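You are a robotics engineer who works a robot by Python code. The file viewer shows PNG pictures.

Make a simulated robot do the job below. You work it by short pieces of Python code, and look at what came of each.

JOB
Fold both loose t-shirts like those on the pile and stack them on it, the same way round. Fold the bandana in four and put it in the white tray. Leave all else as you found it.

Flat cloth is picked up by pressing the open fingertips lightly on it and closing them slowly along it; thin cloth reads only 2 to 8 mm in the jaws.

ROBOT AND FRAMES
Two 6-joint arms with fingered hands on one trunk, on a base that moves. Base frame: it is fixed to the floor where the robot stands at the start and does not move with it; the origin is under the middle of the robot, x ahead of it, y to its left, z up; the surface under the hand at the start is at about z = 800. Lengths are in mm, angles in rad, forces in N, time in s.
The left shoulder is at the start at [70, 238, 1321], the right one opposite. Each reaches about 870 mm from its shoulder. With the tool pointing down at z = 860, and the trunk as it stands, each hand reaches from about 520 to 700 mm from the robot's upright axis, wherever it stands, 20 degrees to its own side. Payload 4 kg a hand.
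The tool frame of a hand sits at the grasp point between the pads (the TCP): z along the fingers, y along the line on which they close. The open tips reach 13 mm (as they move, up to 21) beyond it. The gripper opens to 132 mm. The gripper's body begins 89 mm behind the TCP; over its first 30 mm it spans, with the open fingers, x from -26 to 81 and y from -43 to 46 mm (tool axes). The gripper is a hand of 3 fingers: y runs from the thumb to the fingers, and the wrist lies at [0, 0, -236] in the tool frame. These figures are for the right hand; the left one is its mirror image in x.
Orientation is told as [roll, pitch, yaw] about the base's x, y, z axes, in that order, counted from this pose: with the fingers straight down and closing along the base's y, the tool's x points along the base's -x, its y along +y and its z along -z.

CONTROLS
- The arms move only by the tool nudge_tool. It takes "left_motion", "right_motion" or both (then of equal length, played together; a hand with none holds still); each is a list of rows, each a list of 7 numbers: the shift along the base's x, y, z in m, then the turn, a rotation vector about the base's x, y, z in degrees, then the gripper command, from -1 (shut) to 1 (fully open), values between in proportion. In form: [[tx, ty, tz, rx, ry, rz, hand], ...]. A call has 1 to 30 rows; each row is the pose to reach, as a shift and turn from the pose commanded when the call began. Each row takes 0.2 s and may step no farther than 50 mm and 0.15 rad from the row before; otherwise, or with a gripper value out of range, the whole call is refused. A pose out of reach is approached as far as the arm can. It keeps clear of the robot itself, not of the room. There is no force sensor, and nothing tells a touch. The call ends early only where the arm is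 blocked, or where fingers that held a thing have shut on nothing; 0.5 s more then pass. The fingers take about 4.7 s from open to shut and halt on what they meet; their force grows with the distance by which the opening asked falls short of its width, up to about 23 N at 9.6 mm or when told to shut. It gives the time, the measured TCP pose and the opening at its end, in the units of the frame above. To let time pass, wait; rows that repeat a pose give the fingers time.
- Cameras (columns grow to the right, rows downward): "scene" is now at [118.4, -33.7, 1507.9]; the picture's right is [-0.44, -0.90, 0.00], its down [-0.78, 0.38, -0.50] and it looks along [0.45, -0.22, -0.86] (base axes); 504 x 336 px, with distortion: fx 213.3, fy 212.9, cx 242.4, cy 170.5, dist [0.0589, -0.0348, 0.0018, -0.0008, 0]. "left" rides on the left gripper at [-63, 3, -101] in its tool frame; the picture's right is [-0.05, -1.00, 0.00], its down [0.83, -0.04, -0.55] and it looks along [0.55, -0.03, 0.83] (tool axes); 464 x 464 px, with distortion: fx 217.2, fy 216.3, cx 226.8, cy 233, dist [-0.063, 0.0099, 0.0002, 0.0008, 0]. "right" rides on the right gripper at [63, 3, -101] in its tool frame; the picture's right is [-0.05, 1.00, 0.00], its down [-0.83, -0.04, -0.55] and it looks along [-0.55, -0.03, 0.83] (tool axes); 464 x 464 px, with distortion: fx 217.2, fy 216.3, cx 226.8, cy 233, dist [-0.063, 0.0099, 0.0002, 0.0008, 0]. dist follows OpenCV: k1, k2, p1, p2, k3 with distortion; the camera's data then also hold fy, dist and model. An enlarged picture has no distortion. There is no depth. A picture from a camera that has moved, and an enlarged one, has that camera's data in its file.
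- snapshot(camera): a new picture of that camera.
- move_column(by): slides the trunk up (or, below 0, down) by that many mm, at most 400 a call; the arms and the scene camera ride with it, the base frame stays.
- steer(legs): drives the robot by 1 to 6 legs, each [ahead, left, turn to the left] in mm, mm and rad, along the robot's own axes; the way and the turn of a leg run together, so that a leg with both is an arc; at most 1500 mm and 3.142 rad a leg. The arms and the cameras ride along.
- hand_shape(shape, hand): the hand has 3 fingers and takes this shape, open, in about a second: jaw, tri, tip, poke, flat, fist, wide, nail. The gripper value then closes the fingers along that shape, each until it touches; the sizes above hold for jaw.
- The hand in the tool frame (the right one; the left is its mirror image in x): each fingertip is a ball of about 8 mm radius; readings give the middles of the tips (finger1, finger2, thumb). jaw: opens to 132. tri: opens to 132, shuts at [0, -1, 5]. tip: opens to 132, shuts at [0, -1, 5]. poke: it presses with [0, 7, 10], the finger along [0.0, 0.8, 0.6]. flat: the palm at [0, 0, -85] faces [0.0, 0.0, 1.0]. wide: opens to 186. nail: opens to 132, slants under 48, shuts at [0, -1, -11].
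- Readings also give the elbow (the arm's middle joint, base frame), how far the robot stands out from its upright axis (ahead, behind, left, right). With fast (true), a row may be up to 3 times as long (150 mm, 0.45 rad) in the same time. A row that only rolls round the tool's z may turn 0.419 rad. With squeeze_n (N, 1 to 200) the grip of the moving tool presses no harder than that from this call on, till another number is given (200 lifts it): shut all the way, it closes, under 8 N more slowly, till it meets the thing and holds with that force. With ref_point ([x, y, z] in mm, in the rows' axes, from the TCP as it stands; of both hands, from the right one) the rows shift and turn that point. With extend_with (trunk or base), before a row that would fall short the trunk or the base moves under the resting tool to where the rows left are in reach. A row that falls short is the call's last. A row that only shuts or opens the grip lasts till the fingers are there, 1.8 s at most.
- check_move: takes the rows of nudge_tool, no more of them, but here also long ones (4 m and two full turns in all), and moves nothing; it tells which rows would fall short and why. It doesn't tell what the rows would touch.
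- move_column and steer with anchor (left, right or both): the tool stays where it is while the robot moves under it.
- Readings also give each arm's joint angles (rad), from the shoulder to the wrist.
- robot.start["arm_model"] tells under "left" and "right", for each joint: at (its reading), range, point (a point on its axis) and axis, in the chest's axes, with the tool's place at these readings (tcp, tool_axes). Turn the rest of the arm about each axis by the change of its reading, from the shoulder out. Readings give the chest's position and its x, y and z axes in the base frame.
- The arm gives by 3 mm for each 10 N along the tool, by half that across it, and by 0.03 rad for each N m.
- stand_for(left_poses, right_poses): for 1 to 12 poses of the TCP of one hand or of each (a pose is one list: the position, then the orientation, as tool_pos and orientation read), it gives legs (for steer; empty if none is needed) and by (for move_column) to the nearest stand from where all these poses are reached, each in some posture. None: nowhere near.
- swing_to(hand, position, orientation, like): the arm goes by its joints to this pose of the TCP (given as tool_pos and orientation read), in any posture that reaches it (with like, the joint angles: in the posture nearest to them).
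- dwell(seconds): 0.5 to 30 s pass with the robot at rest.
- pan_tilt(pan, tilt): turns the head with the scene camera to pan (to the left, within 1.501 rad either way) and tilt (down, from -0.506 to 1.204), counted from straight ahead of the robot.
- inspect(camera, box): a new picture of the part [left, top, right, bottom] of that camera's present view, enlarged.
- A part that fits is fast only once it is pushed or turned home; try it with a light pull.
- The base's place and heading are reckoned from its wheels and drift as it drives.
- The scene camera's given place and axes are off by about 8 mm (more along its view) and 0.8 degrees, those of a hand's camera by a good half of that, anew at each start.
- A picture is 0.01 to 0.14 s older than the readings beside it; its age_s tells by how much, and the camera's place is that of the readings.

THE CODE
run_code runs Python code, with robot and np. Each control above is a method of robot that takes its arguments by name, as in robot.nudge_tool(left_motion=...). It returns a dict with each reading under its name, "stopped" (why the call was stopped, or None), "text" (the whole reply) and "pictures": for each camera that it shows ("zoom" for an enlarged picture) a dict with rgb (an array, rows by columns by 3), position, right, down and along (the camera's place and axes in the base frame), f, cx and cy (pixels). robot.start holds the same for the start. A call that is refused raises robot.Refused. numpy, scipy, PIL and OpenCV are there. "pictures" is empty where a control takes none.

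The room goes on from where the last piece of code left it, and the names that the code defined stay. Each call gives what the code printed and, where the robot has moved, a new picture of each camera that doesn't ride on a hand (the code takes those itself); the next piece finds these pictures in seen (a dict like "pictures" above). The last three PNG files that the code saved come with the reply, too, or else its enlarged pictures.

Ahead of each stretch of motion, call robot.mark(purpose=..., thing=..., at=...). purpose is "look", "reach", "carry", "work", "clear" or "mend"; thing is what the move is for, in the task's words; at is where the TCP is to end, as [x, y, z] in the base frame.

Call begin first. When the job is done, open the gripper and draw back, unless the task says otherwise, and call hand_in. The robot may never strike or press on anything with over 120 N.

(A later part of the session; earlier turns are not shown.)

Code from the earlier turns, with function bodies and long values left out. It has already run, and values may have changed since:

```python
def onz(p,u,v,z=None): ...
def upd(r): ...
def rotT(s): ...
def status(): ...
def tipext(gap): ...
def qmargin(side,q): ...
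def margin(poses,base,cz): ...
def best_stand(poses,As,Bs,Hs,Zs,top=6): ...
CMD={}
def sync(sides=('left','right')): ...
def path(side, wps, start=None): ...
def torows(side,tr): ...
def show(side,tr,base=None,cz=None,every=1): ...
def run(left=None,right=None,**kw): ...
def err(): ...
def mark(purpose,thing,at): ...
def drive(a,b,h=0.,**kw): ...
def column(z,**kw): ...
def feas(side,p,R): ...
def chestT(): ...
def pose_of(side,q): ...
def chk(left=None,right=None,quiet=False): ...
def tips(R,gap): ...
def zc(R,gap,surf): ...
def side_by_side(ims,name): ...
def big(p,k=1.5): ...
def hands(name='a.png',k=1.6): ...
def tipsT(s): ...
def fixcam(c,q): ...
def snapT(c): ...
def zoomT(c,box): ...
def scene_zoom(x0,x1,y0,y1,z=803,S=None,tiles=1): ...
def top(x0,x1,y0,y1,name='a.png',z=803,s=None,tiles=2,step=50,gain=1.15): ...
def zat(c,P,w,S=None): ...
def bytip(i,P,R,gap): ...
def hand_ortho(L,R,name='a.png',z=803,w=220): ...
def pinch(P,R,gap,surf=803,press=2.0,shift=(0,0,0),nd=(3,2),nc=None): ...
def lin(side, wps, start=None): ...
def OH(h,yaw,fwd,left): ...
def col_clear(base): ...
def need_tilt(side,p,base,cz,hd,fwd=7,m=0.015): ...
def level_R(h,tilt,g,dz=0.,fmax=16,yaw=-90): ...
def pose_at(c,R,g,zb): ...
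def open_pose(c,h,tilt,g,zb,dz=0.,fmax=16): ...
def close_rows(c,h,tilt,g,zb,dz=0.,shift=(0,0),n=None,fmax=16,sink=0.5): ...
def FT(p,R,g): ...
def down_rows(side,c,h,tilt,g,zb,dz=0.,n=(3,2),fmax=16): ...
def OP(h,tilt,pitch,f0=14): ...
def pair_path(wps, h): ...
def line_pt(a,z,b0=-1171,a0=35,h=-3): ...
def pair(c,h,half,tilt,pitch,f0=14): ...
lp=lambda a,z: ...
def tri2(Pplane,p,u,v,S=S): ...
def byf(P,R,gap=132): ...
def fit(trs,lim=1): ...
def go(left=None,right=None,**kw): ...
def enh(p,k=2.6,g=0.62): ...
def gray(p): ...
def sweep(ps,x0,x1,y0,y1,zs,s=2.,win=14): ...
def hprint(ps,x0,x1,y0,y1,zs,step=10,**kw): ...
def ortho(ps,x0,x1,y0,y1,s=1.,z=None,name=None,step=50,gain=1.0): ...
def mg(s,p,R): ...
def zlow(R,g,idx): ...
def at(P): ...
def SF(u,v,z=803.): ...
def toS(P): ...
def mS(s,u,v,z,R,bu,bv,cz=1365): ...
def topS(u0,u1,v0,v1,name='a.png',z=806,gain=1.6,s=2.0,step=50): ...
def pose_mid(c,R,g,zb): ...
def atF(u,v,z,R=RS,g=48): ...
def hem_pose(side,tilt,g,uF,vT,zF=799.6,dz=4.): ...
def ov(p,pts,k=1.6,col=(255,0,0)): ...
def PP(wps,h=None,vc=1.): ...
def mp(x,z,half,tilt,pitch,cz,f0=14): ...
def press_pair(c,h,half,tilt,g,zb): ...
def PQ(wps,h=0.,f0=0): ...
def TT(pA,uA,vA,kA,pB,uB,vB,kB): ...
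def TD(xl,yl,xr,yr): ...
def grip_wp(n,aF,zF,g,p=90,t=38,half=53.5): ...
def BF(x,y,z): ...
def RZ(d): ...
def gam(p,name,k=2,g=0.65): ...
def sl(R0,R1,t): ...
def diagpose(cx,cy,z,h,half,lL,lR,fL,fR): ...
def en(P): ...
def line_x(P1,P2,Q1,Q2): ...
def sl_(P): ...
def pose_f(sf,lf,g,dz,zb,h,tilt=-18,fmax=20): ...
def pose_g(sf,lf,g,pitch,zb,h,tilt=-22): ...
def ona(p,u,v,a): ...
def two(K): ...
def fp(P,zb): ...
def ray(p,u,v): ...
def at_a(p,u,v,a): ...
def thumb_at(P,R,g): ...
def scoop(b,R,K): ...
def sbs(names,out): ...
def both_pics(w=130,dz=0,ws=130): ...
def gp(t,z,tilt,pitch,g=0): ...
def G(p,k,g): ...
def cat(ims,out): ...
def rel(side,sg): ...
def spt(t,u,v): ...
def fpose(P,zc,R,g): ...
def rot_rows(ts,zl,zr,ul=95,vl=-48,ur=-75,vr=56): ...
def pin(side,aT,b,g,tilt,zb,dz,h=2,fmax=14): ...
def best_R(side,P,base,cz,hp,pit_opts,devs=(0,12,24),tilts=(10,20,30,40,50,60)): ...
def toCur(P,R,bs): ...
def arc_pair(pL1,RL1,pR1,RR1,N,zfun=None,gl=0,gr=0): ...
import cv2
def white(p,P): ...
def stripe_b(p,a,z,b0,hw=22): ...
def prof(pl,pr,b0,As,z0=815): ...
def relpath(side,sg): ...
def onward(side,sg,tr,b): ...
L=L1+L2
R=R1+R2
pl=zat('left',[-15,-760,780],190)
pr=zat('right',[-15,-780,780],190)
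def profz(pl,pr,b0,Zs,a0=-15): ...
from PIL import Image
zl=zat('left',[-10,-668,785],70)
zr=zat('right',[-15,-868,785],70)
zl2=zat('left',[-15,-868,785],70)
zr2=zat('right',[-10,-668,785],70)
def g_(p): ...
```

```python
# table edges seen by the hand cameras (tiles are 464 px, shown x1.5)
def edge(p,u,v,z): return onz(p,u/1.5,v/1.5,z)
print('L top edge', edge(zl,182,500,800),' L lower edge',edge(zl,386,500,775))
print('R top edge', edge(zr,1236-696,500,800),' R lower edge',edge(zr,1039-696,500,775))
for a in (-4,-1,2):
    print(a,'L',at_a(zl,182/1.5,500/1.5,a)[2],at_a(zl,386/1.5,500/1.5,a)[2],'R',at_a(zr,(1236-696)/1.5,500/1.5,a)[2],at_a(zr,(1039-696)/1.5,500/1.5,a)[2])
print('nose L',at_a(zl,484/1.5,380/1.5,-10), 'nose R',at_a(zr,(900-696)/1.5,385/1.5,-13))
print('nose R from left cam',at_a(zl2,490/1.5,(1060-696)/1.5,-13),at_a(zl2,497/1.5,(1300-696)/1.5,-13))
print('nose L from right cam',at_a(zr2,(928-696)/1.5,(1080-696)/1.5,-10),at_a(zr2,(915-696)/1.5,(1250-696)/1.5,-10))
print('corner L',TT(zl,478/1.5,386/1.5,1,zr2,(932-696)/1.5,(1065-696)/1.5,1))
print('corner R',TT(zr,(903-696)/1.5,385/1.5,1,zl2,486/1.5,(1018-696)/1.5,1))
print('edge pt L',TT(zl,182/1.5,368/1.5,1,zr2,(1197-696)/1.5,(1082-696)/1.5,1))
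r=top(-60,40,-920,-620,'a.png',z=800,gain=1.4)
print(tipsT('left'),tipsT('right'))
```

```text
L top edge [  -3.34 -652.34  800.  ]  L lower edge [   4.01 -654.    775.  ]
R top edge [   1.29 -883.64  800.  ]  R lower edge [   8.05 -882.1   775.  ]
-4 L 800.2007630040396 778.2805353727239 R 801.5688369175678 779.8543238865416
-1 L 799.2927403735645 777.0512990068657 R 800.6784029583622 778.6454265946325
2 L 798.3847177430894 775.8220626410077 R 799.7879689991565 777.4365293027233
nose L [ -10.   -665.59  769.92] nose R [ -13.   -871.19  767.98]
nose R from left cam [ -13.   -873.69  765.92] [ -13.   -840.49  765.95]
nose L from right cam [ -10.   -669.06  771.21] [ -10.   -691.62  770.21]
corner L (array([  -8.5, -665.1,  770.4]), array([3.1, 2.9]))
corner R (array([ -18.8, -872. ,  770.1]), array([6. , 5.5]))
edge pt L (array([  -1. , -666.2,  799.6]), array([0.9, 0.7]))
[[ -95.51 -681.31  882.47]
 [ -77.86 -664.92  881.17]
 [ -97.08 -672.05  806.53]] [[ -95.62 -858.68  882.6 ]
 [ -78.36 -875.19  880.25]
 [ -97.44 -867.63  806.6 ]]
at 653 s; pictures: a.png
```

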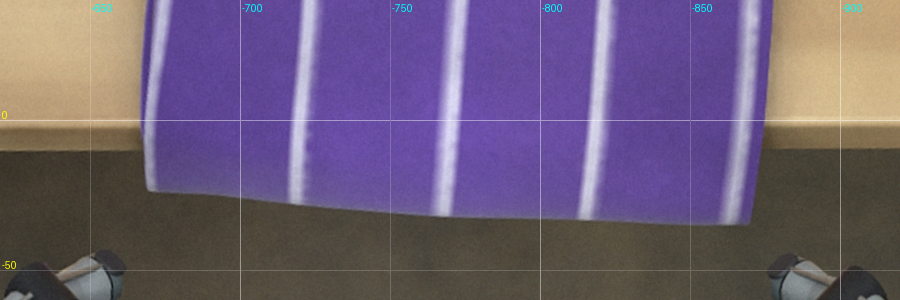

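```python
def scoop_tr(side,sg,b,K0,K):
    Rr=OP(0,sg*47,90,0)
    W=[(n,thumb_at(np.array([a,b,z],float),Rr,g),Rr,g) for n,a,z,g in K0]
    t1=path(side,W)
    W2=[(n,thumb_at(np.array([a,b,z],float),Rr,g),Rr,g) for n,a,z,g in K]
    t2=lin(side,W2,start=t1[-1][:3])
    return t1+t2
KL0=[(6,-36,755,51),(4,-3,752,51)]
KL=[(1,1.5,755,51),(2,2,763,51),(2,-6,766,51),(2,-12,771.5,51),(2,-14,780,51),(2,-14.5,788,41),(2,-14.5,790,31)]
KR0=[(6,-38,753,51),(4,-4,750,51)]
KR=[(1,0.5,753,51),(2,1,762,51),(2,-7,765.5,51),(2,-13,771.5,51),(2,-15.5,780,51),(2,-16,788,41),(2,-16,790,31)]
L=scoop_tr('left',-1,-690,KL0,KL); R=scoop_tr('right',1,-847,KR0,KR)
for l in L:
    T_=l[0]+tips(l[1],l[2]); print(l[0],round(l[2]),'thumb',T_[2],'f',T_[0],T_[1], 'dcorner',round(float(np.hypot(min(T_[2][0]+1,0),min(T_[2][2]-776,0) if T_[2][2]<776 else 0)),1))
show('left',L,every=0); show('right',R,every=0)
ok=chk(L,R)
```

```text
[ -85.06 -672.95  831.11] 58 thumb [ -86.79 -675.87  792.8 ] f [ -68.63 -668.42  866.69] [ -86.07 -684.79  868.73] dcorner 85.8
[ -75.36 -677.47  818.44] 57 thumb [ -76.13 -680.39  780.85] f [ -59.83 -672.94  853.65] [ -77.31 -689.31  855.28] dcorner 75.1
[ -65.88 -681.35  807.47] 56 thumb [ -65.72 -684.28  770.62] f [ -51.23 -676.82  842.29] [ -68.74 -693.19  843.51] dcorner 64.9
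[ -56.62 -684.39  798.68] 54 thumb [ -55.57 -687.32  762.59] f [ -42.82 -679.86  833.07] [ -60.35 -696.23  833.89] dcorner 56.2
[ -47.57 -686.37  792.53] 52 thumb [ -45.66 -689.29  757.23] f [ -34.59 -681.84  826.49] [ -52.14 -698.21  826.9 ] dcorner 48.4
[ -38.73 -687.07  789.5 ] 51 thumb [ -36. -690.  755.] f [ -26.54 -682.55  823.  ] [ -44.09 -698.92  823.  ] dcorner 40.8
[ -30.12 -687.07  788.29] 51 thumb [ -27.39 -690.    753.79] f [ -17.93 -682.55  821.79] [ -35.48 -698.92  821.79] dcorner 34.5
[ -21.76 -687.07  787.34] 51 thumb [ -19.03 -690.    752.84] f [  -9.57 -682.55  820.84] [ -27.12 -698.92  820.84] dcorner 29.3
[ -13.63 -687.07  786.72] 51 thumb [ -10.9  -690.    752.22] f [  -1.45 -682.55  820.22] [ -19.   -698.92  820.22] dcorner 25.8
[  -5.73 -687.07  786.5 ] 51 thumb [  -3. -690.  752.] f [   6.46 -682.55  820.  ] [ -11.09 -698.92  820.  ] dcorner 24.1
[  -1.23 -687.07  789.5 ] 51 thumb [   1.5 -690.   755. ] f [  10.96 -682.55  823.  ] [  -6.59 -698.92  823.  ] dcorner 21.0
[  -0.98 -687.07  793.5 ] 51 thumb [   1.75 -690.    759.  ] f [  11.21 -682.55  827.  ] [  -6.34 -698.92  827.  ] dcorner 17.0
[  -0.73 -687.07  797.5 ] 51 thumb [   2. -690.  763.] f [  11.46 -682.55  831.  ] [  -6.09 -698.92  831.  ] dcorner 13.0
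[  -4.73 -687.07  799.  ] 51 thumb [  -2.  -690.   764.5] f [   7.46 -682.55  832.5 ] [ -10.09 -698.92  832.5 ] dcorner 11.5
[  -8.73 -687.07  800.5 ] 51 thumb [  -6. -690.  766.] f [   3.46 -682.55  834.  ] [ -14.09 -698.92  834.  ] dcorner 11.2
[ -11.73 -687.07  803.25] 51 thumb [  -9.   -690.    768.75] f [   0.46 -682.55  836.75] [ -17.09 -698.92  836.75] dcorner 10.8
[ -14.73 -687.07  806.  ] 51 thumb [ -12.  -690.   771.5] f [  -2.54 -682.55  839.5 ] [ -20.09 -698.92  839.5 ] dcorner 11.9
[ -15.73 -687.07  810.25] 51 thumb [ -13.   -690.    775.75] f [  -3.54 -682.55  843.75] [ -21.09 -698.92  843.75] dcorner 12.0
[ -16.73 -687.07  814.5 ] 51 thumb [ -14. -690.  780.] f [  -4.54 -682.55  848.  ] [ -22.09 -698.92  848.  ] dcorner 13.0
[ -16.98 -687.07  816.  ] 46 thumb [ -14.25 -690.    784.  ] f [  -4.79 -682.55  847.  ] [ -22.34 -698.92  847.  ] dcorner 13.3
[ -17.23 -687.07  817.5 ] 41 thumb [ -14.5 -690.   788. ] f [  -5.04 -682.55  846.  ] [ -22.59 -698.92  846.  ] dcorner 13.5
[ -17.23 -687.07  816.  ] 36 thumb [ -14.5 -690.   789. ] f [  -5.04 -682.55  842.  ] [ -22.59 -698.92  842.  ] dcorner 13.5
[ -17.23 -687.07  814.5 ] 31 thumb [ -14.5 -690.   790. ] f [  -5.04 -682.55  838.  ] [ -22.59 -698.92  838.  ] dcorner 13.5
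left min margin 0.220 at 9 of 23
right min margin 0.177 at 10 of 23
every row is in reach
at 653 s; pictures: scene
```

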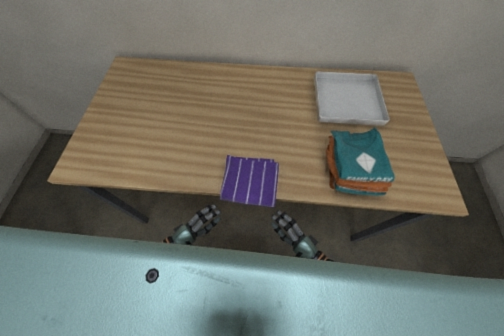

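```python
mark('reach','bandana',[-17,-769,814])
r=go(left=L,right=R)
status()
print(tipsT('left'),tipsT('right'))
pl,pr,ps1,ps2=both_pics(130,-12,110)
r=top(-120,200,-930,-610,'a.png',z=803,gain=1.3)
```

```text
t 659.0 stopped None base [-399.68 -777.37   -0.01] chest z 1370.1
  left [ -17.4 -688.6  815. ] [  89.9   -0.2 -136.8] gap 31.0 q [-0.29, 0.06, 0.0, 1.1, 2.2, -1.06, -2.48]
  right [ -18.1 -850.8  814. ] [ 90.1   0.1 -42.8] gap 31.0 q [-0.27, 0.01, 0.0, 1.08, 2.13, -1.07, -2.48]
[[ -22.62 -700.92  837.64]
 [  -4.89 -684.    839.34]
 [ -15.23 -691.67  791.1 ]] [[ -22.85 -838.82  837.43]
 [  -5.73 -855.51  838.18]
 [ -15.73 -848.2   788.4 ]]
at 659 s; pictures: scene, h.png, c.png, a.png
```

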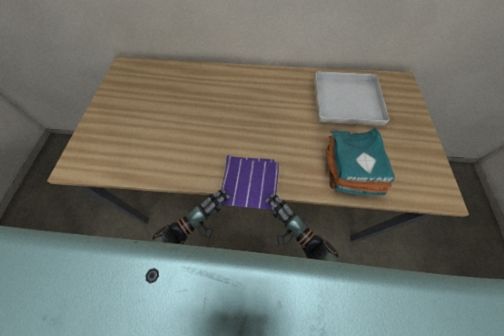

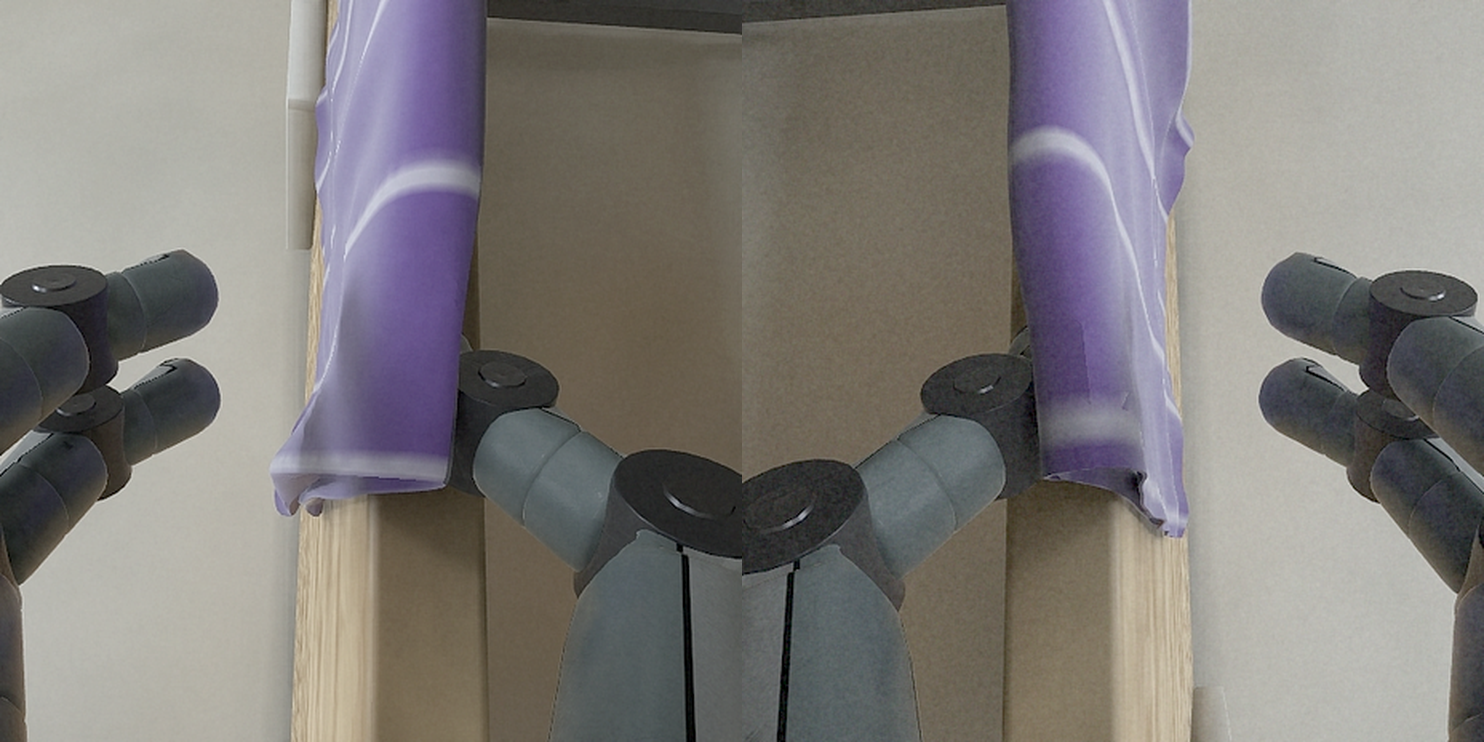

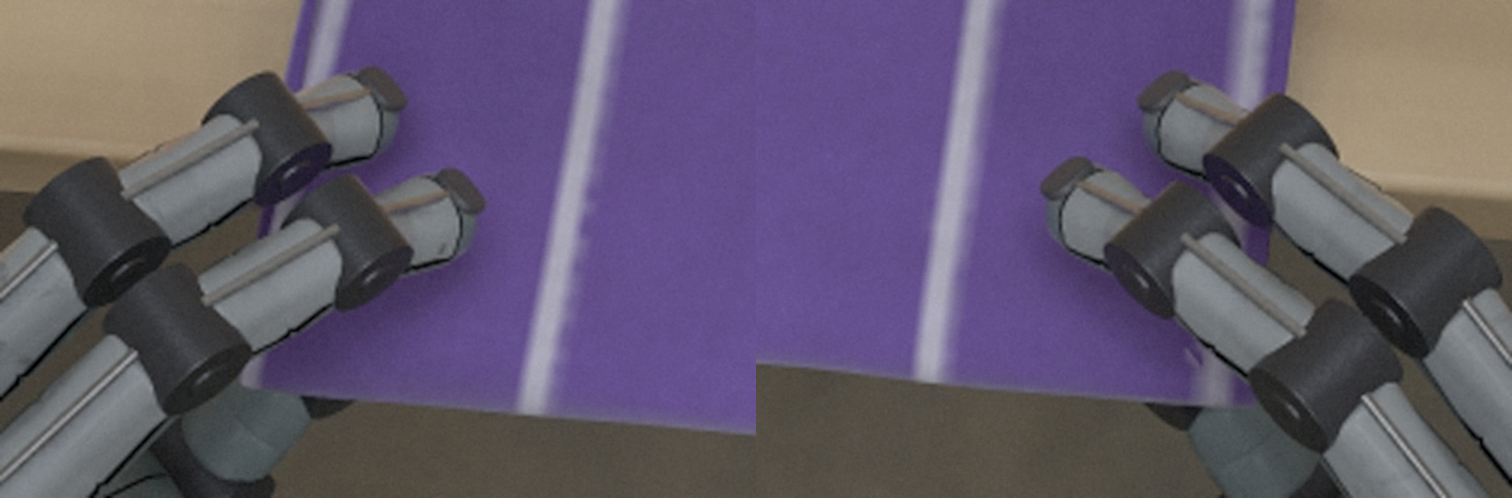

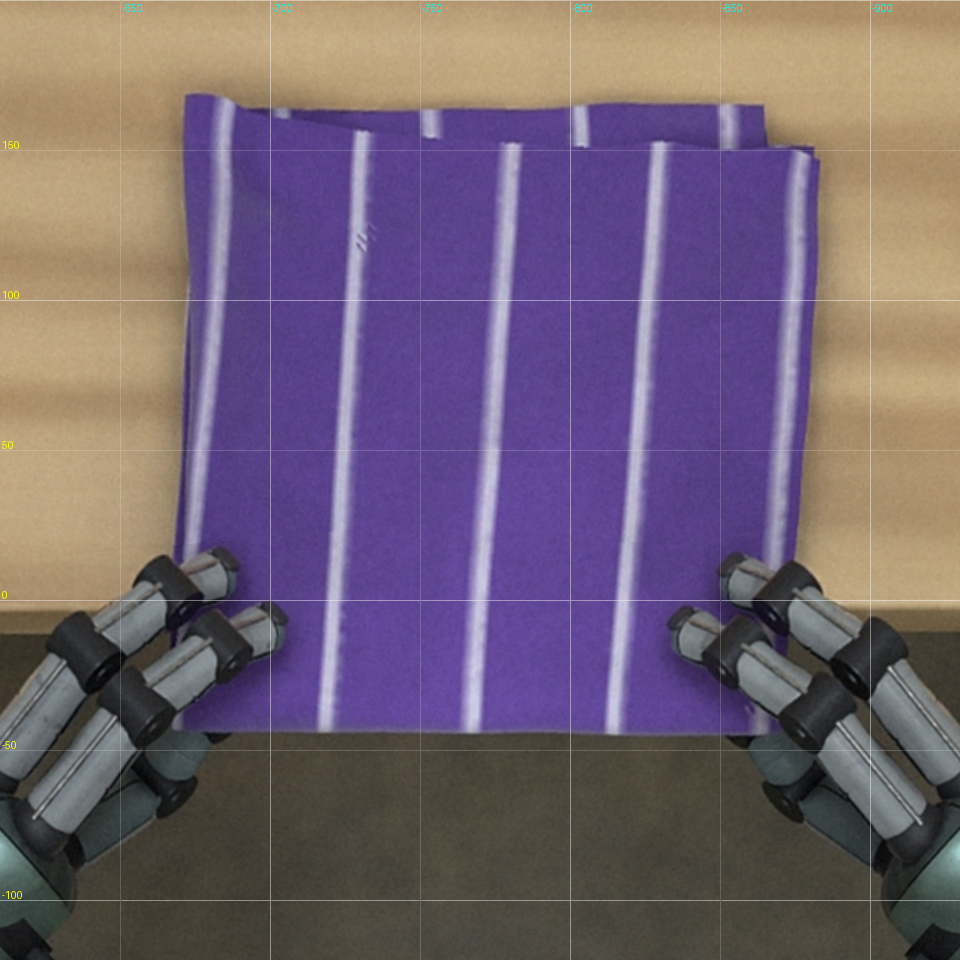

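```python
r=top(-30,760,-1420,-1000,'a.png',z=835,gain=1.1)
for cz in (1370,1320,1270):
    print('chest',cz)
    for base in (-60,-100):
        print(' base',base,[ (a,z,mp(a-base,z,79,t,p,cz,0)) for a,z,t,p in ((665,1025,45,45),(650,990,45,45),(590,950,42,42),(540,900,40,40),(480,850,38,38),(450,828,38,35),(440,900,38,35))])
print([(x,z,mp(x,z,79,t,p,1370,0)) for x,z,t,p in ((400,850,47,80),(450,920,47,65),(520,990,46,52),(600,1040,45,45),(660,1045,45,45),(720,1045,45,45))])
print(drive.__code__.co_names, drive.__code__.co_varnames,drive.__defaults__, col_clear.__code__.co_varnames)
```

```text
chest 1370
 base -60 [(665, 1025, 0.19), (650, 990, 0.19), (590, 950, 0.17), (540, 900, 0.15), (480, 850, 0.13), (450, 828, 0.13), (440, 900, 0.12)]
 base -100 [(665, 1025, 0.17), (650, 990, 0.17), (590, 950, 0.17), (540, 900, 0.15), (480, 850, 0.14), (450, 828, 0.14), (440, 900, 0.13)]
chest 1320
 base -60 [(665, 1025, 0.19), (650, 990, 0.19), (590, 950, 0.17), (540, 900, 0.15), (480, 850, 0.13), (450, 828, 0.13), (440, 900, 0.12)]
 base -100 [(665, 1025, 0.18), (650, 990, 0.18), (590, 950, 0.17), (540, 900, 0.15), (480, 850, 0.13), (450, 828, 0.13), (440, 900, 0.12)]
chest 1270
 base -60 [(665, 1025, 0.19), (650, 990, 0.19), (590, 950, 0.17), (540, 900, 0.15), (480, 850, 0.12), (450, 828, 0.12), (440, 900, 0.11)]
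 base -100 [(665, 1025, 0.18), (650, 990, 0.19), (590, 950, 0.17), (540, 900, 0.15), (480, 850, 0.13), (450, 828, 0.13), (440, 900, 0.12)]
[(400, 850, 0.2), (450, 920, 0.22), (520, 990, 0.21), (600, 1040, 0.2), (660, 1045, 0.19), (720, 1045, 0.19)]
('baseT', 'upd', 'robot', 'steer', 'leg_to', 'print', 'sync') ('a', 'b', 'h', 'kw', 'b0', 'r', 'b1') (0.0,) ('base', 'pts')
at 659 s; pictures: a.png
```

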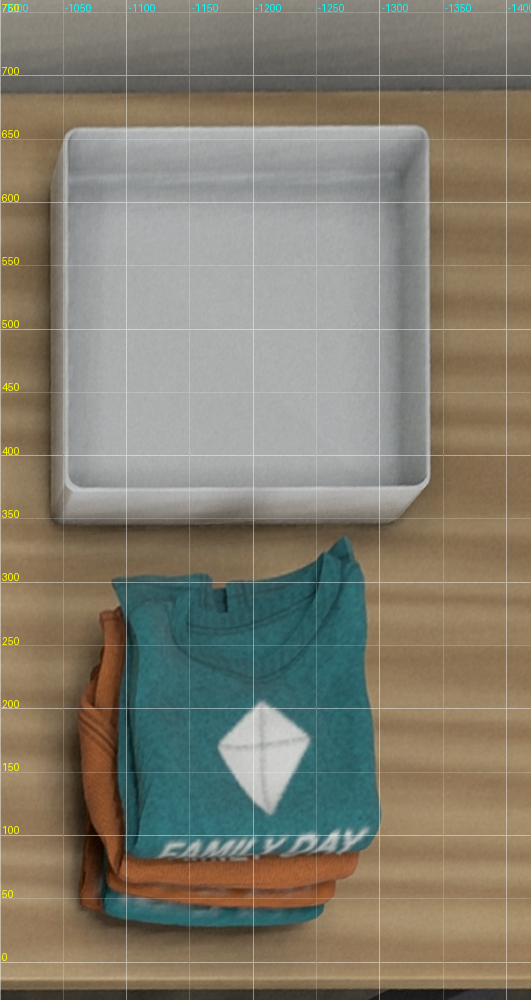

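```python
RL_=OP(0,-47,90,0); RR_=OP(0,47,90,0)
L=lin('left',[(6,thumb_at(np.array([-15.5,-690,797.]),RL_,0),RL_,0),(2,thumb_at(np.array([-15.5,-690,797.]),RL_,0),RL_,0)])
R=lin('right',[(6,thumb_at(np.array([-17,-846,797.]),RR_,0),RR_,0),(2,thumb_at(np.array([-17,-846,797.]),RR_,0),RR_,0)])
mark('reach','bandana',[-19,-769,806])
r=go(left=L,right=R)
status()
print(tipsT('left'),tipsT('right'))
pl,pr,ps1,ps2=both_pics(130,0,110)
r=top(-120,200,-930,-610,'a.png',z=803,gain=1.3)
```

```text
t 661.1 stopped None base [-399.68 -777.37   -0.01] chest z 1370.1
  left [ -18.4 -688.7  806.7] [  89.9   -0.1 -136.8] gap 0.0 q [-0.27, 0.06, 0.0, 1.04, 2.21, -1.09, -2.51]
  right [ -19.  -849.3  806.3] [ 90.1   0.  -42.8] gap 0.0 q [-0.25, 0.0, 0.0, 1.02, 2.15, -1.09, -2.51]
[[ -23.5  -701.73  813.11]
 [  -5.17 -685.61  811.36]
 [ -14.01 -693.19  797.99]] [[ -23.88 -835.9   812.31]
 [  -6.   -852.06  812.21]
 [ -15.3  -845.32  798.11]]
at 661 s; pictures: scene, h.png, c.png, a.png
```

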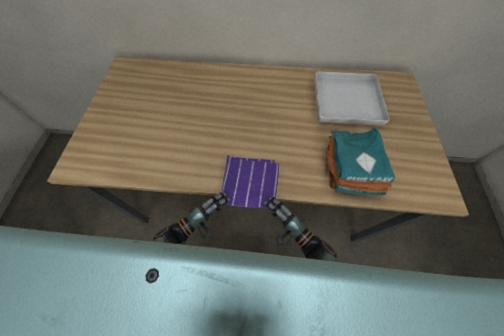

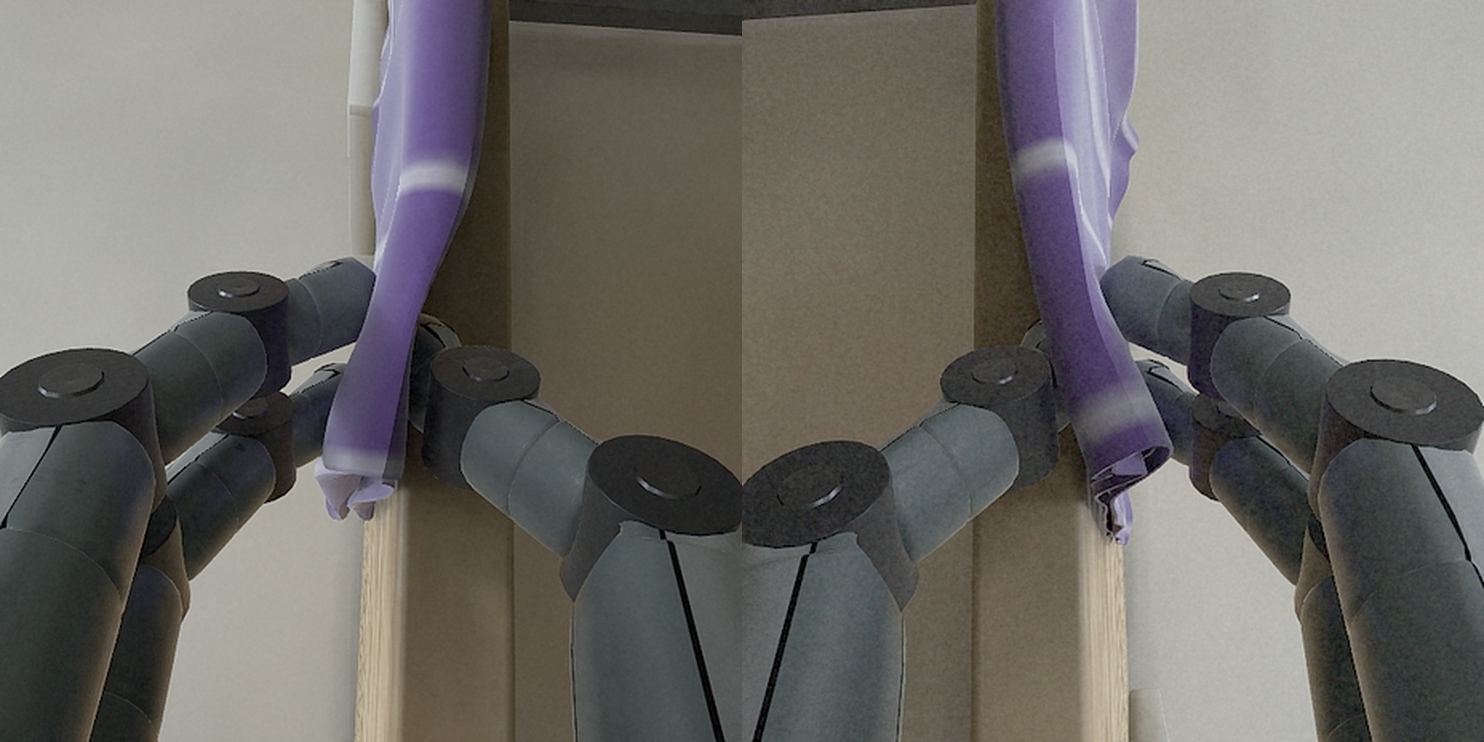

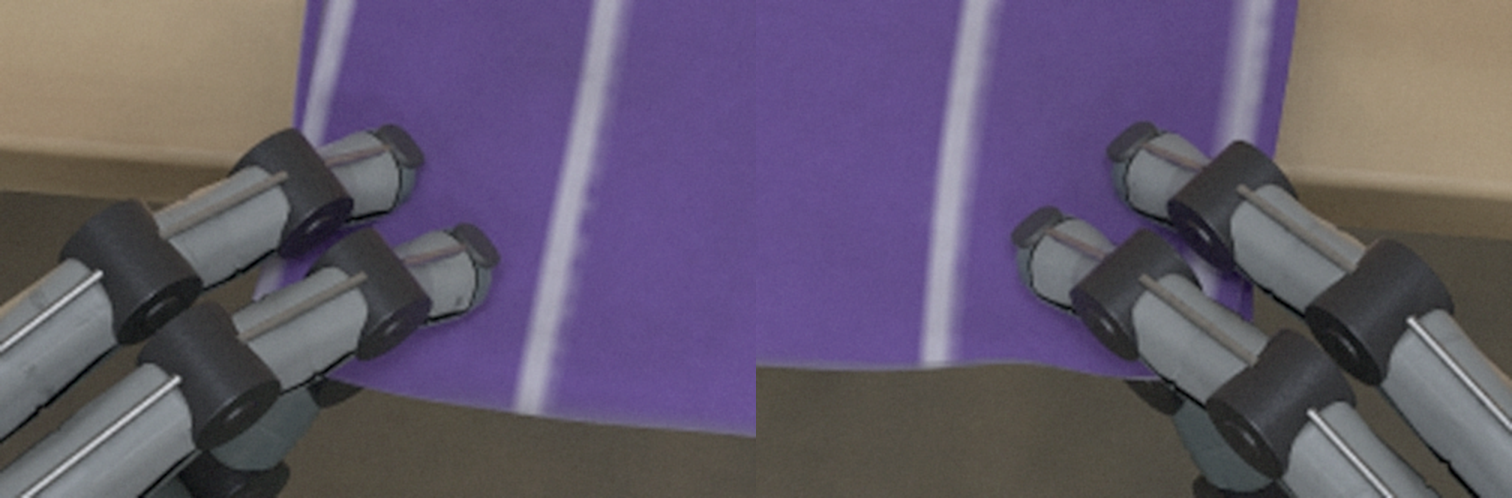

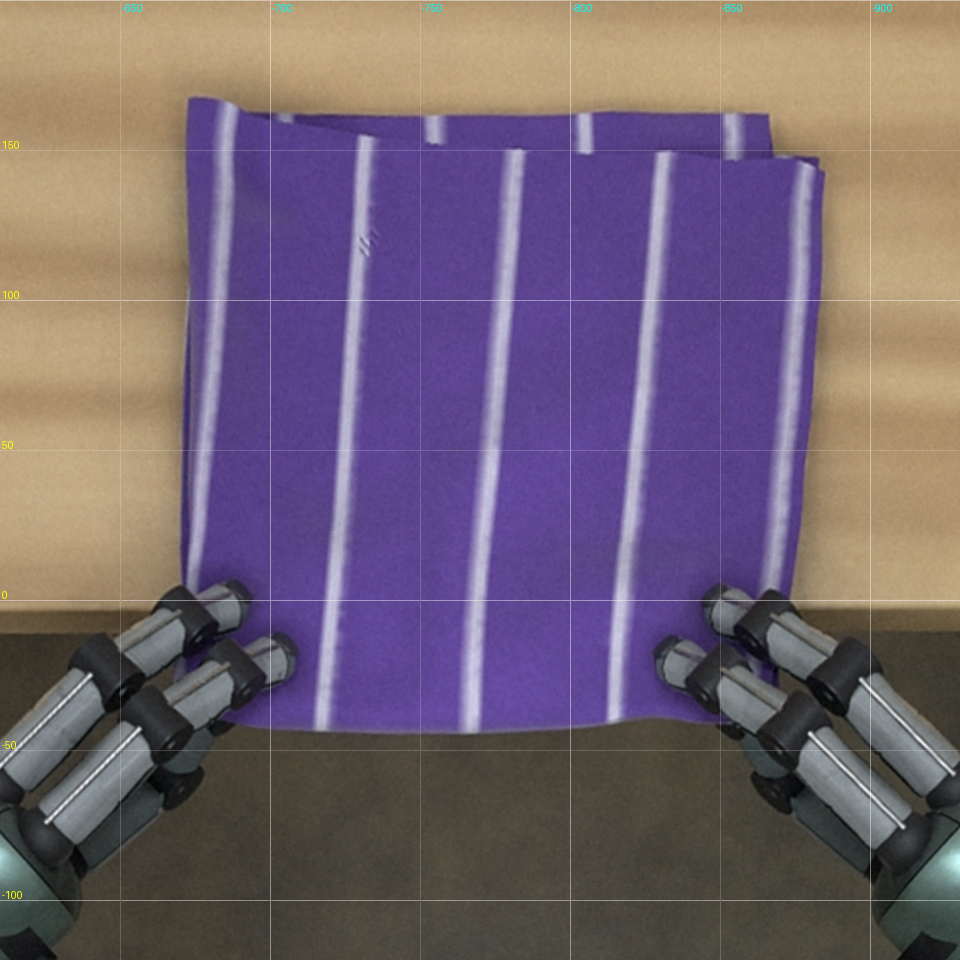

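```python
print(CMD['left'][0],CMD['right'][0])
W=[(4,-12,858,47,78,-768,0),(5,16,930,47,62,-769,0),(5,62,1000,46,50,-771,-0.2),(5,150,1044,45,45,-776,-0.5),(7,320,1050,45,45,-786.5,-0.75)]
def pairW(W,half=80.8,da=0.7):
    WL=[];WR=[]
    for n,a,z,t,p,bc,h in W:
        hr=np.radians(h); d=np.array([-np.sin(hr),np.cos(hr),0])*half+np.array([da,0,0])
        c=np.array([a,bc,z],float)
        WL.append((n,c+d,OP(h,-t,p,0),0)); WR.append((n,c-d,OP(h,t,p,0),0))
    return path('left',WL),path('right',WR)
L,R=pairW(W)
for l,r in zip(L,R): print(l[0],r[0],round(float(np.linalg.norm(l[0]-r[0])),1))
show('left',L,every=0); show('right',R,every=0)
ok=chk(L,R)
```

```text
[ -18.23 -687.07  806.  ] [ -19.73 -848.93  806.  ]
[ -17.62 -687.08  818.53] [ -19.09 -848.85  818.53] 161.8
[ -16.06 -687.11  831.37] [ -17.5  -848.82  831.37] 161.7
[ -13.84 -687.15  844.52] [ -15.26 -848.8   844.52] 161.7
[ -11.3 -687.2  858. ] [ -12.7 -848.8  858. ] 161.6
[  -7.84 -687.3   871.95] [  -9.22 -848.86  871.95] 161.6
[  -2.93 -687.46  886.35] [  -4.29 -849.02  886.35] 161.6
[   3.07 -687.68  900.98] [   1.7  -849.26  900.98] 161.6
[   9.74 -687.93  915.61] [   8.36 -849.53  915.61] 161.6
[  16.7 -688.2  930. ] [  15.3 -849.8  930. ] 161.6
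[  24.04 -688.49  944.64] [  22.58 -850.09  944.64] 161.6
[  32.18 -688.82  959.67] [  30.63 -850.42  959.67] 161.6
[  41.29 -689.21  974.39] [  39.61 -850.81  974.39] 161.6
[  51.51 -689.67  988.08] [  49.69 -851.27  988.08] 161.6
[  62.98 -690.2  1000.  ] [  61.02 -851.8  1000.  ] 161.6
[  76.71 -690.9  1011.23] [  74.59 -852.5  1011.23] 161.6
[  93.11 -691.8  1022.48] [  90.82 -853.4  1022.48] 161.6
[ 111.49 -692.86 1032.52] [ 109.02 -854.46 1032.52] 161.6
[ 131.16 -694.01 1040.11] [ 128.51 -855.61 1040.11] 161.6
[ 151.41 -695.2  1044.  ] [ 148.59 -856.8  1044.  ] 161.6
[ 172.3  -696.44 1045.54] [ 169.35 -858.03 1045.54] 161.6
[ 194.38 -697.77 1046.86] [ 191.3  -859.36 1046.86] 161.6
[ 217.61 -699.18 1047.97] [ 214.42 -860.77 1047.97] 161.6
[ 241.99 -700.69 1048.84] [ 238.7  -862.28 1048.84] 161.6
[ 267.48 -702.28 1049.48] [ 264.11 -863.87 1049.48] 161.6
[ 294.08 -703.95 1049.87] [ 290.63 -865.54 1049.87] 161.6
[ 321.76 -705.71 1050.  ] [ 318.24 -867.29 1050.  ] 161.6
left min margin 0.191 at 25 of 26
right min margin 0.175 at 15 of 26
every row is in reach
at 661 s; pictures: scene
```

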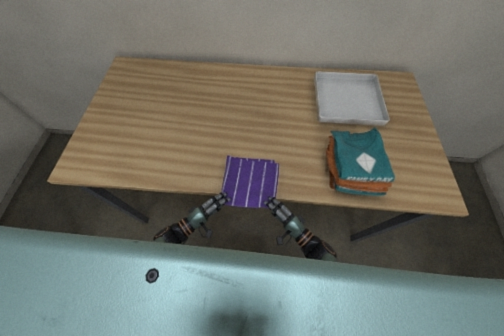

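```python
W=[(4,-12,858,47,78,-768,0),(5,16,930,47,62,-769,0),(5,62,1000,46,50,-771,-0.2),(5,150,1044,45,45,-776,-0.5),(6,285,1050,45,45,-784.5,-0.7),(3,320,1050,45,45,-786.5,-0.75)]
L,R=pairW(W)
if chk(L,R):
    mark('carry','bandana',[320,-786,1050])
    r=go(left=L,right=R)
    status()
    hands('h.png')
    ps=zat('scene',[330,-786,960],220); gam(ps,'a.png',k=2)
```

```text
every row is in reach
t 668.2 stopped None base [-399.68 -777.37   -0.01] chest z 1370.1
  left [ 322.1 -707.4 1049.8] [  54.6  -29.9 -125.7] gap 0.0 q [0.62, 0.02, 0.0, 1.18, 0.88, -1.19, -0.42]
  right [ 318.6 -867.7 1049.9] [ 54.7  30.1 -55.5] gap 0.0 q [0.62, 0.02, 0.0, 1.18, 0.89, -1.19, -0.42]
at 669 s; pictures: scene, h.png, a.png
```

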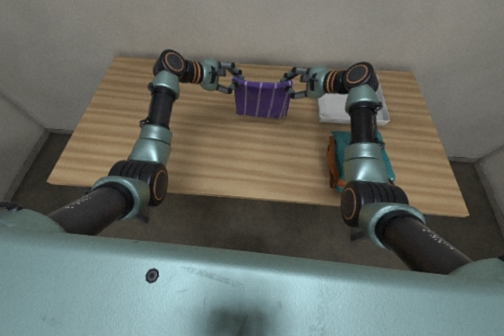

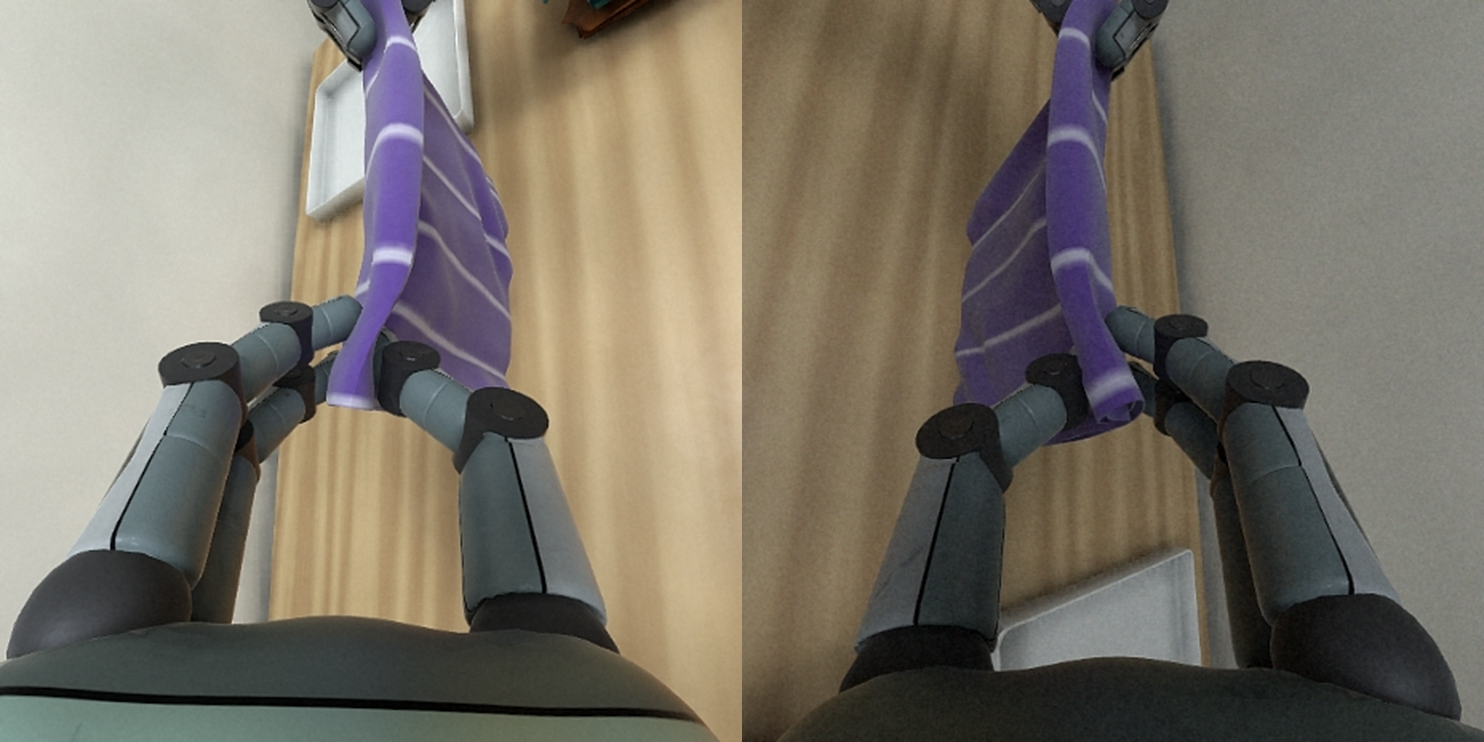

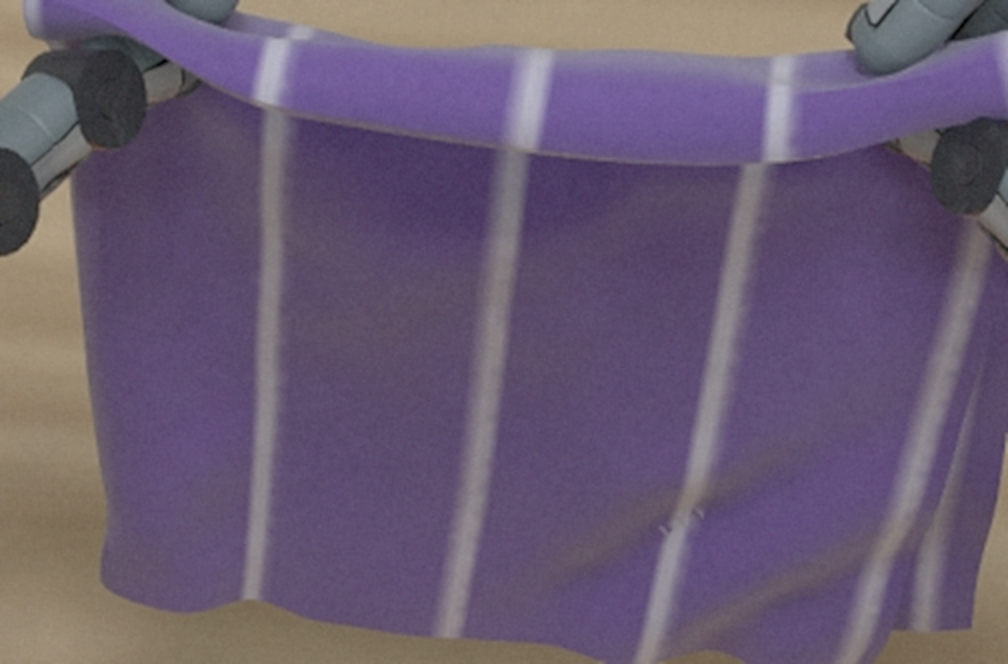

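```python
for u,v in ((105,590),(450,636),(700,655),(970,626)):
    print(at_a(ps,u/2,v/2,335))
rr=robot.snapshot(camera='scene')
print(rr['text'][:1500])
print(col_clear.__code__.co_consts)
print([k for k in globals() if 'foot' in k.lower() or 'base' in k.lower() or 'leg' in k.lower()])
```

```text
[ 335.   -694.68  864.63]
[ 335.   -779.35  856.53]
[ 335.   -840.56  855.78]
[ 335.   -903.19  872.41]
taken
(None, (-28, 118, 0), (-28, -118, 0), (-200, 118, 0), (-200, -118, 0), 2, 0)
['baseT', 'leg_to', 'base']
at 669 s; pictures: none, as the robot has not moved
```

```python
print(robot.start['text'][:2500])
print([k for k in robot.start.keys()])
try: print(r['text'][:1500])
except Exception as e: print(e)
p=snapT('scene'); 
Image.fromarray((255*(p['rgb']/255.)**0.6).astype(np.uint8)).resize((1512,1008),Image.LANCZOS).save('a.png')
```

```text
clock: 0.0
left_tool_pos: [544.1, 236.6, 911.1]
left_orientation: [0.0, 0.002, 0.002]
left_finger_gap: 131.8
left_shape: jaw
left_fingertips: [[-12.1, 73.8, 5.5], [11.9, 73.3, 5.4], [0.2, -75.0, 4.0]]
left_joint angles: [0.468, 0.0, 0.0, 1.518, 0.002, -1.986, 1.573]
left_elbow: [241.1, 238.0, 1049.0]
right_tool_pos: [412.8, -495.2, 1032.2]
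right_orientation: [0.0, 0.002, 0.0]
right_finger_gap: 131.8
right_shape: jaw
right_fingertips: [[12.5, 73.8, 5.1], [-12.1, 73.7, 4.9], [-0.1, -75.5, 4.9]]
right_joint angles: [-0.012, 1.391, 0.0, 1.855, 1.395, -1.609, -1.29]
right_elbow: [99.0, -553.0, 1264.0]
trunk travel left (down, up): [-767.0, 173.0]
robot x, y, heading: [1.4, 5.5, 0.002]
stands out: [630.0, 240.0, 320.0, 620.0]
chest position: [3.0, -1.5, 1321.0]
chest axes: [[1.0, 0.0, -0.0023], [0.0, 1.0, 0.0011], [0.0023, -0.0011, 1.0]]
head pan, tilt: [-0.459, 1.042]
['stopped', 'text', 'clock', 'left_tool_pos', 'left_orientation', 'left_finger_gap', 'left_shape', 'left_fingertips', 'left_joint angles', 'left_elbow', 'right_tool_pos', 'right_orientation', 'right_finger_gap', 'right_shape', 'right_fingertips', 'right_joint angles', 'right_elbow', 'trunk travel left (down, up)', 'robot x, y, heading', 'stands out', 'chest position', 'chest axes', 'head pan, tilt', 'pictures', 'arm_model']
'bool' object is not subscriptable
at 669 s; pictures: a.png
```

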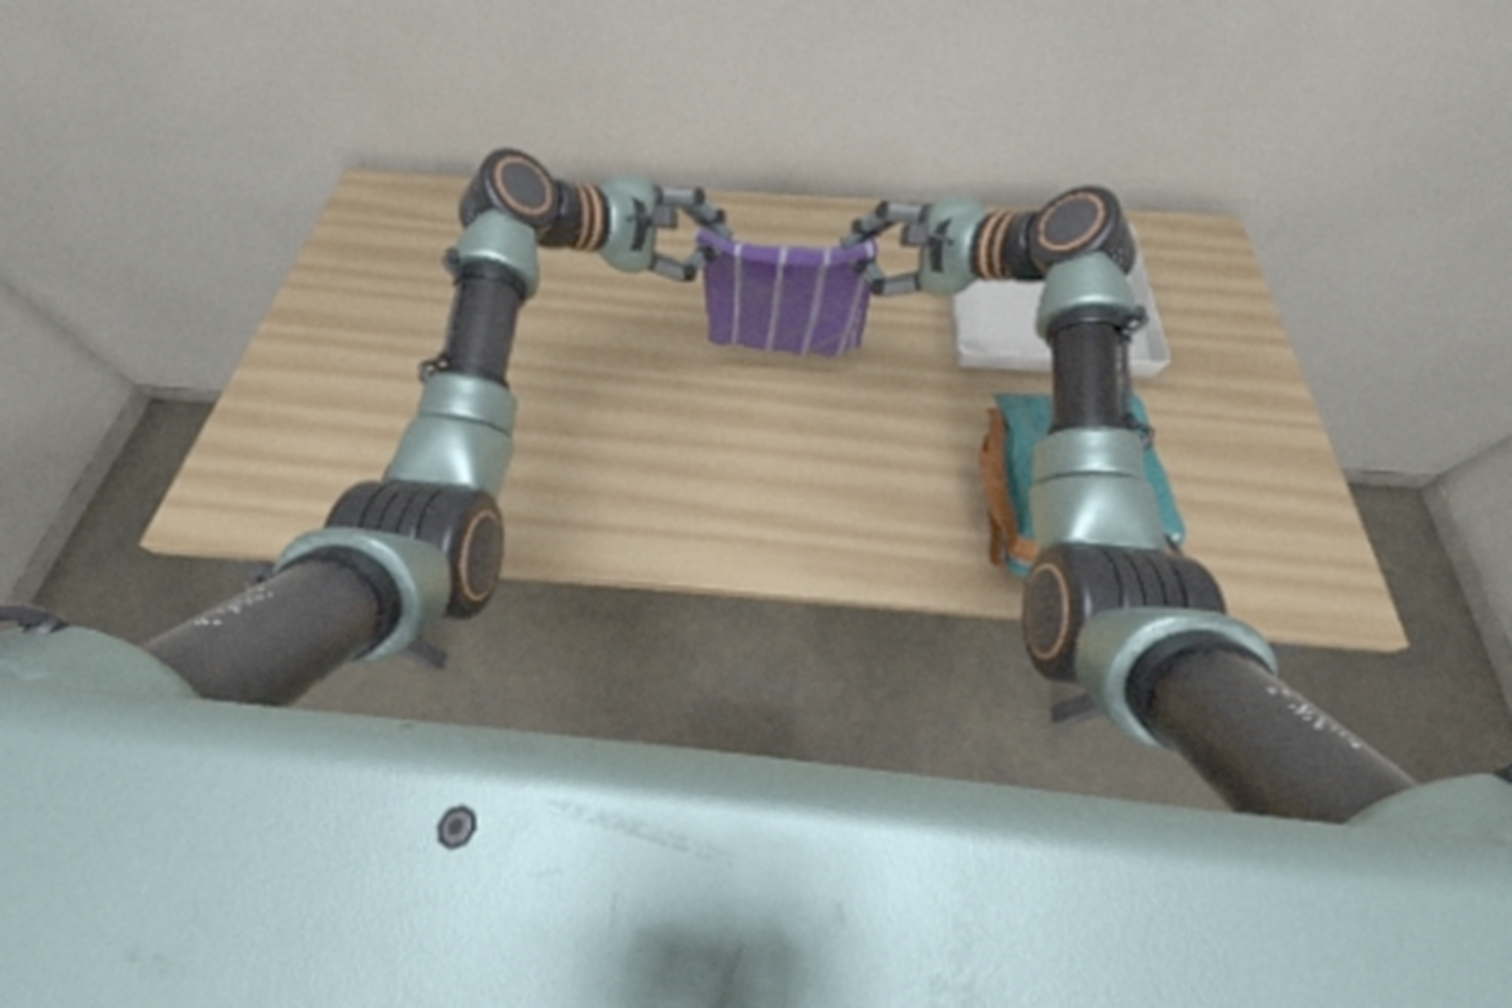

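```python
def ray_old(side,tcp,Rr,u,v):
    s=-1 if side=='left' else 1
    pos=np.array([63*s,3,-101.]); right=np.array([-0.05,1.0*s,0]); down=np.array([-0.83*s,-0.04,-0.55]); along=np.array([-0.55*s,-0.03,0.83])
    K=np.array([[217.2,0,226.8],[0,216.3,233],[0,0,1]]); D=np.array([-0.063,0.0099,0.0002,0.0008,0])
    x,y=cv2.undistortPoints(np.array([[[u,v]]],float),K,D)[0,0]
    return tcp+Rr@pos, Rr@(along+x*right+y*down)
tl=np.array([106.8,-691.3,852.2]); tr_=np.array([106.6,-847.2,852.2])
def inter(vl,vr):
    o1,d1=ray_old('left',tl,OP(0,-38,12,0),700/1.6,vl/1.6); o2,d2=ray_old('right',tr_,OP(0,38,12,0),(790-742)/1.6,vr/1.6)
    A=np.array([d1[1:],-d2[1:]]).T; t=np.linalg.solve(A,(o2-o1)[1:])
    return o1+t[0]*d1,o2+t[1]*d2
print('right side',inter(258,476)); print('left side',inter(468,270))
rr=robot.check_move(left_motion=[[0,0,0,0,0,0,-1]])
print({k:rr[k] for k in rr if 'elbow' in k or 'stands' in k})
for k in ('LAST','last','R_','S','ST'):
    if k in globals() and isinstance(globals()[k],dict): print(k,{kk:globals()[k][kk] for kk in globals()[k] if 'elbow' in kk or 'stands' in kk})
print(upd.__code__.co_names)
```

```text
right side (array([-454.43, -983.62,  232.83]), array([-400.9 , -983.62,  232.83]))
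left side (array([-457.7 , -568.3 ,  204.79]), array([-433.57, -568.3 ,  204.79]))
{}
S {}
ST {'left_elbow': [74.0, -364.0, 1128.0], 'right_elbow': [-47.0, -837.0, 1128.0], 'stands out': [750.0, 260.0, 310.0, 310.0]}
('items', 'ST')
at 669 s; pictures: scene
```

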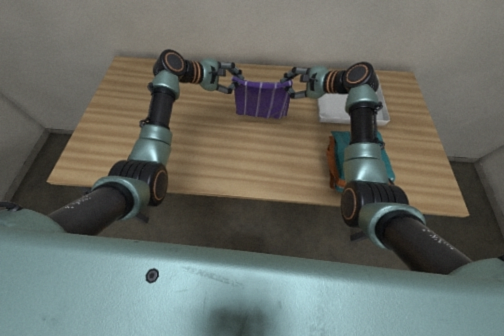

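```python
mark('carry','bandana',[620,-1189,1050])
r=drive(-100,-1189,0.0)
status()
hands('h.png')
r=top(-30,760,-1420,-1000,'a.png',z=833,gain=1.1)
```

```text
t 672.0 stopped None base [  -87.51 -1196.99    -0.  ] chest z 1370.1
  left [  627.6 -1120.   1050.2] [  54.7  -30.  -125.3] gap 0.0 q [0.62, 0.02, 0.0, 1.18, 0.88, -1.19, -0.42]
  right [  625.2 -1280.7  1051.1] [ 54.7  30.  -55.1] gap 0.0 q [0.62, 0.02, 0.0, 1.18, 0.89, -1.19, -0.42]
at 673 s; pictures: scene, h.png, a.png
```

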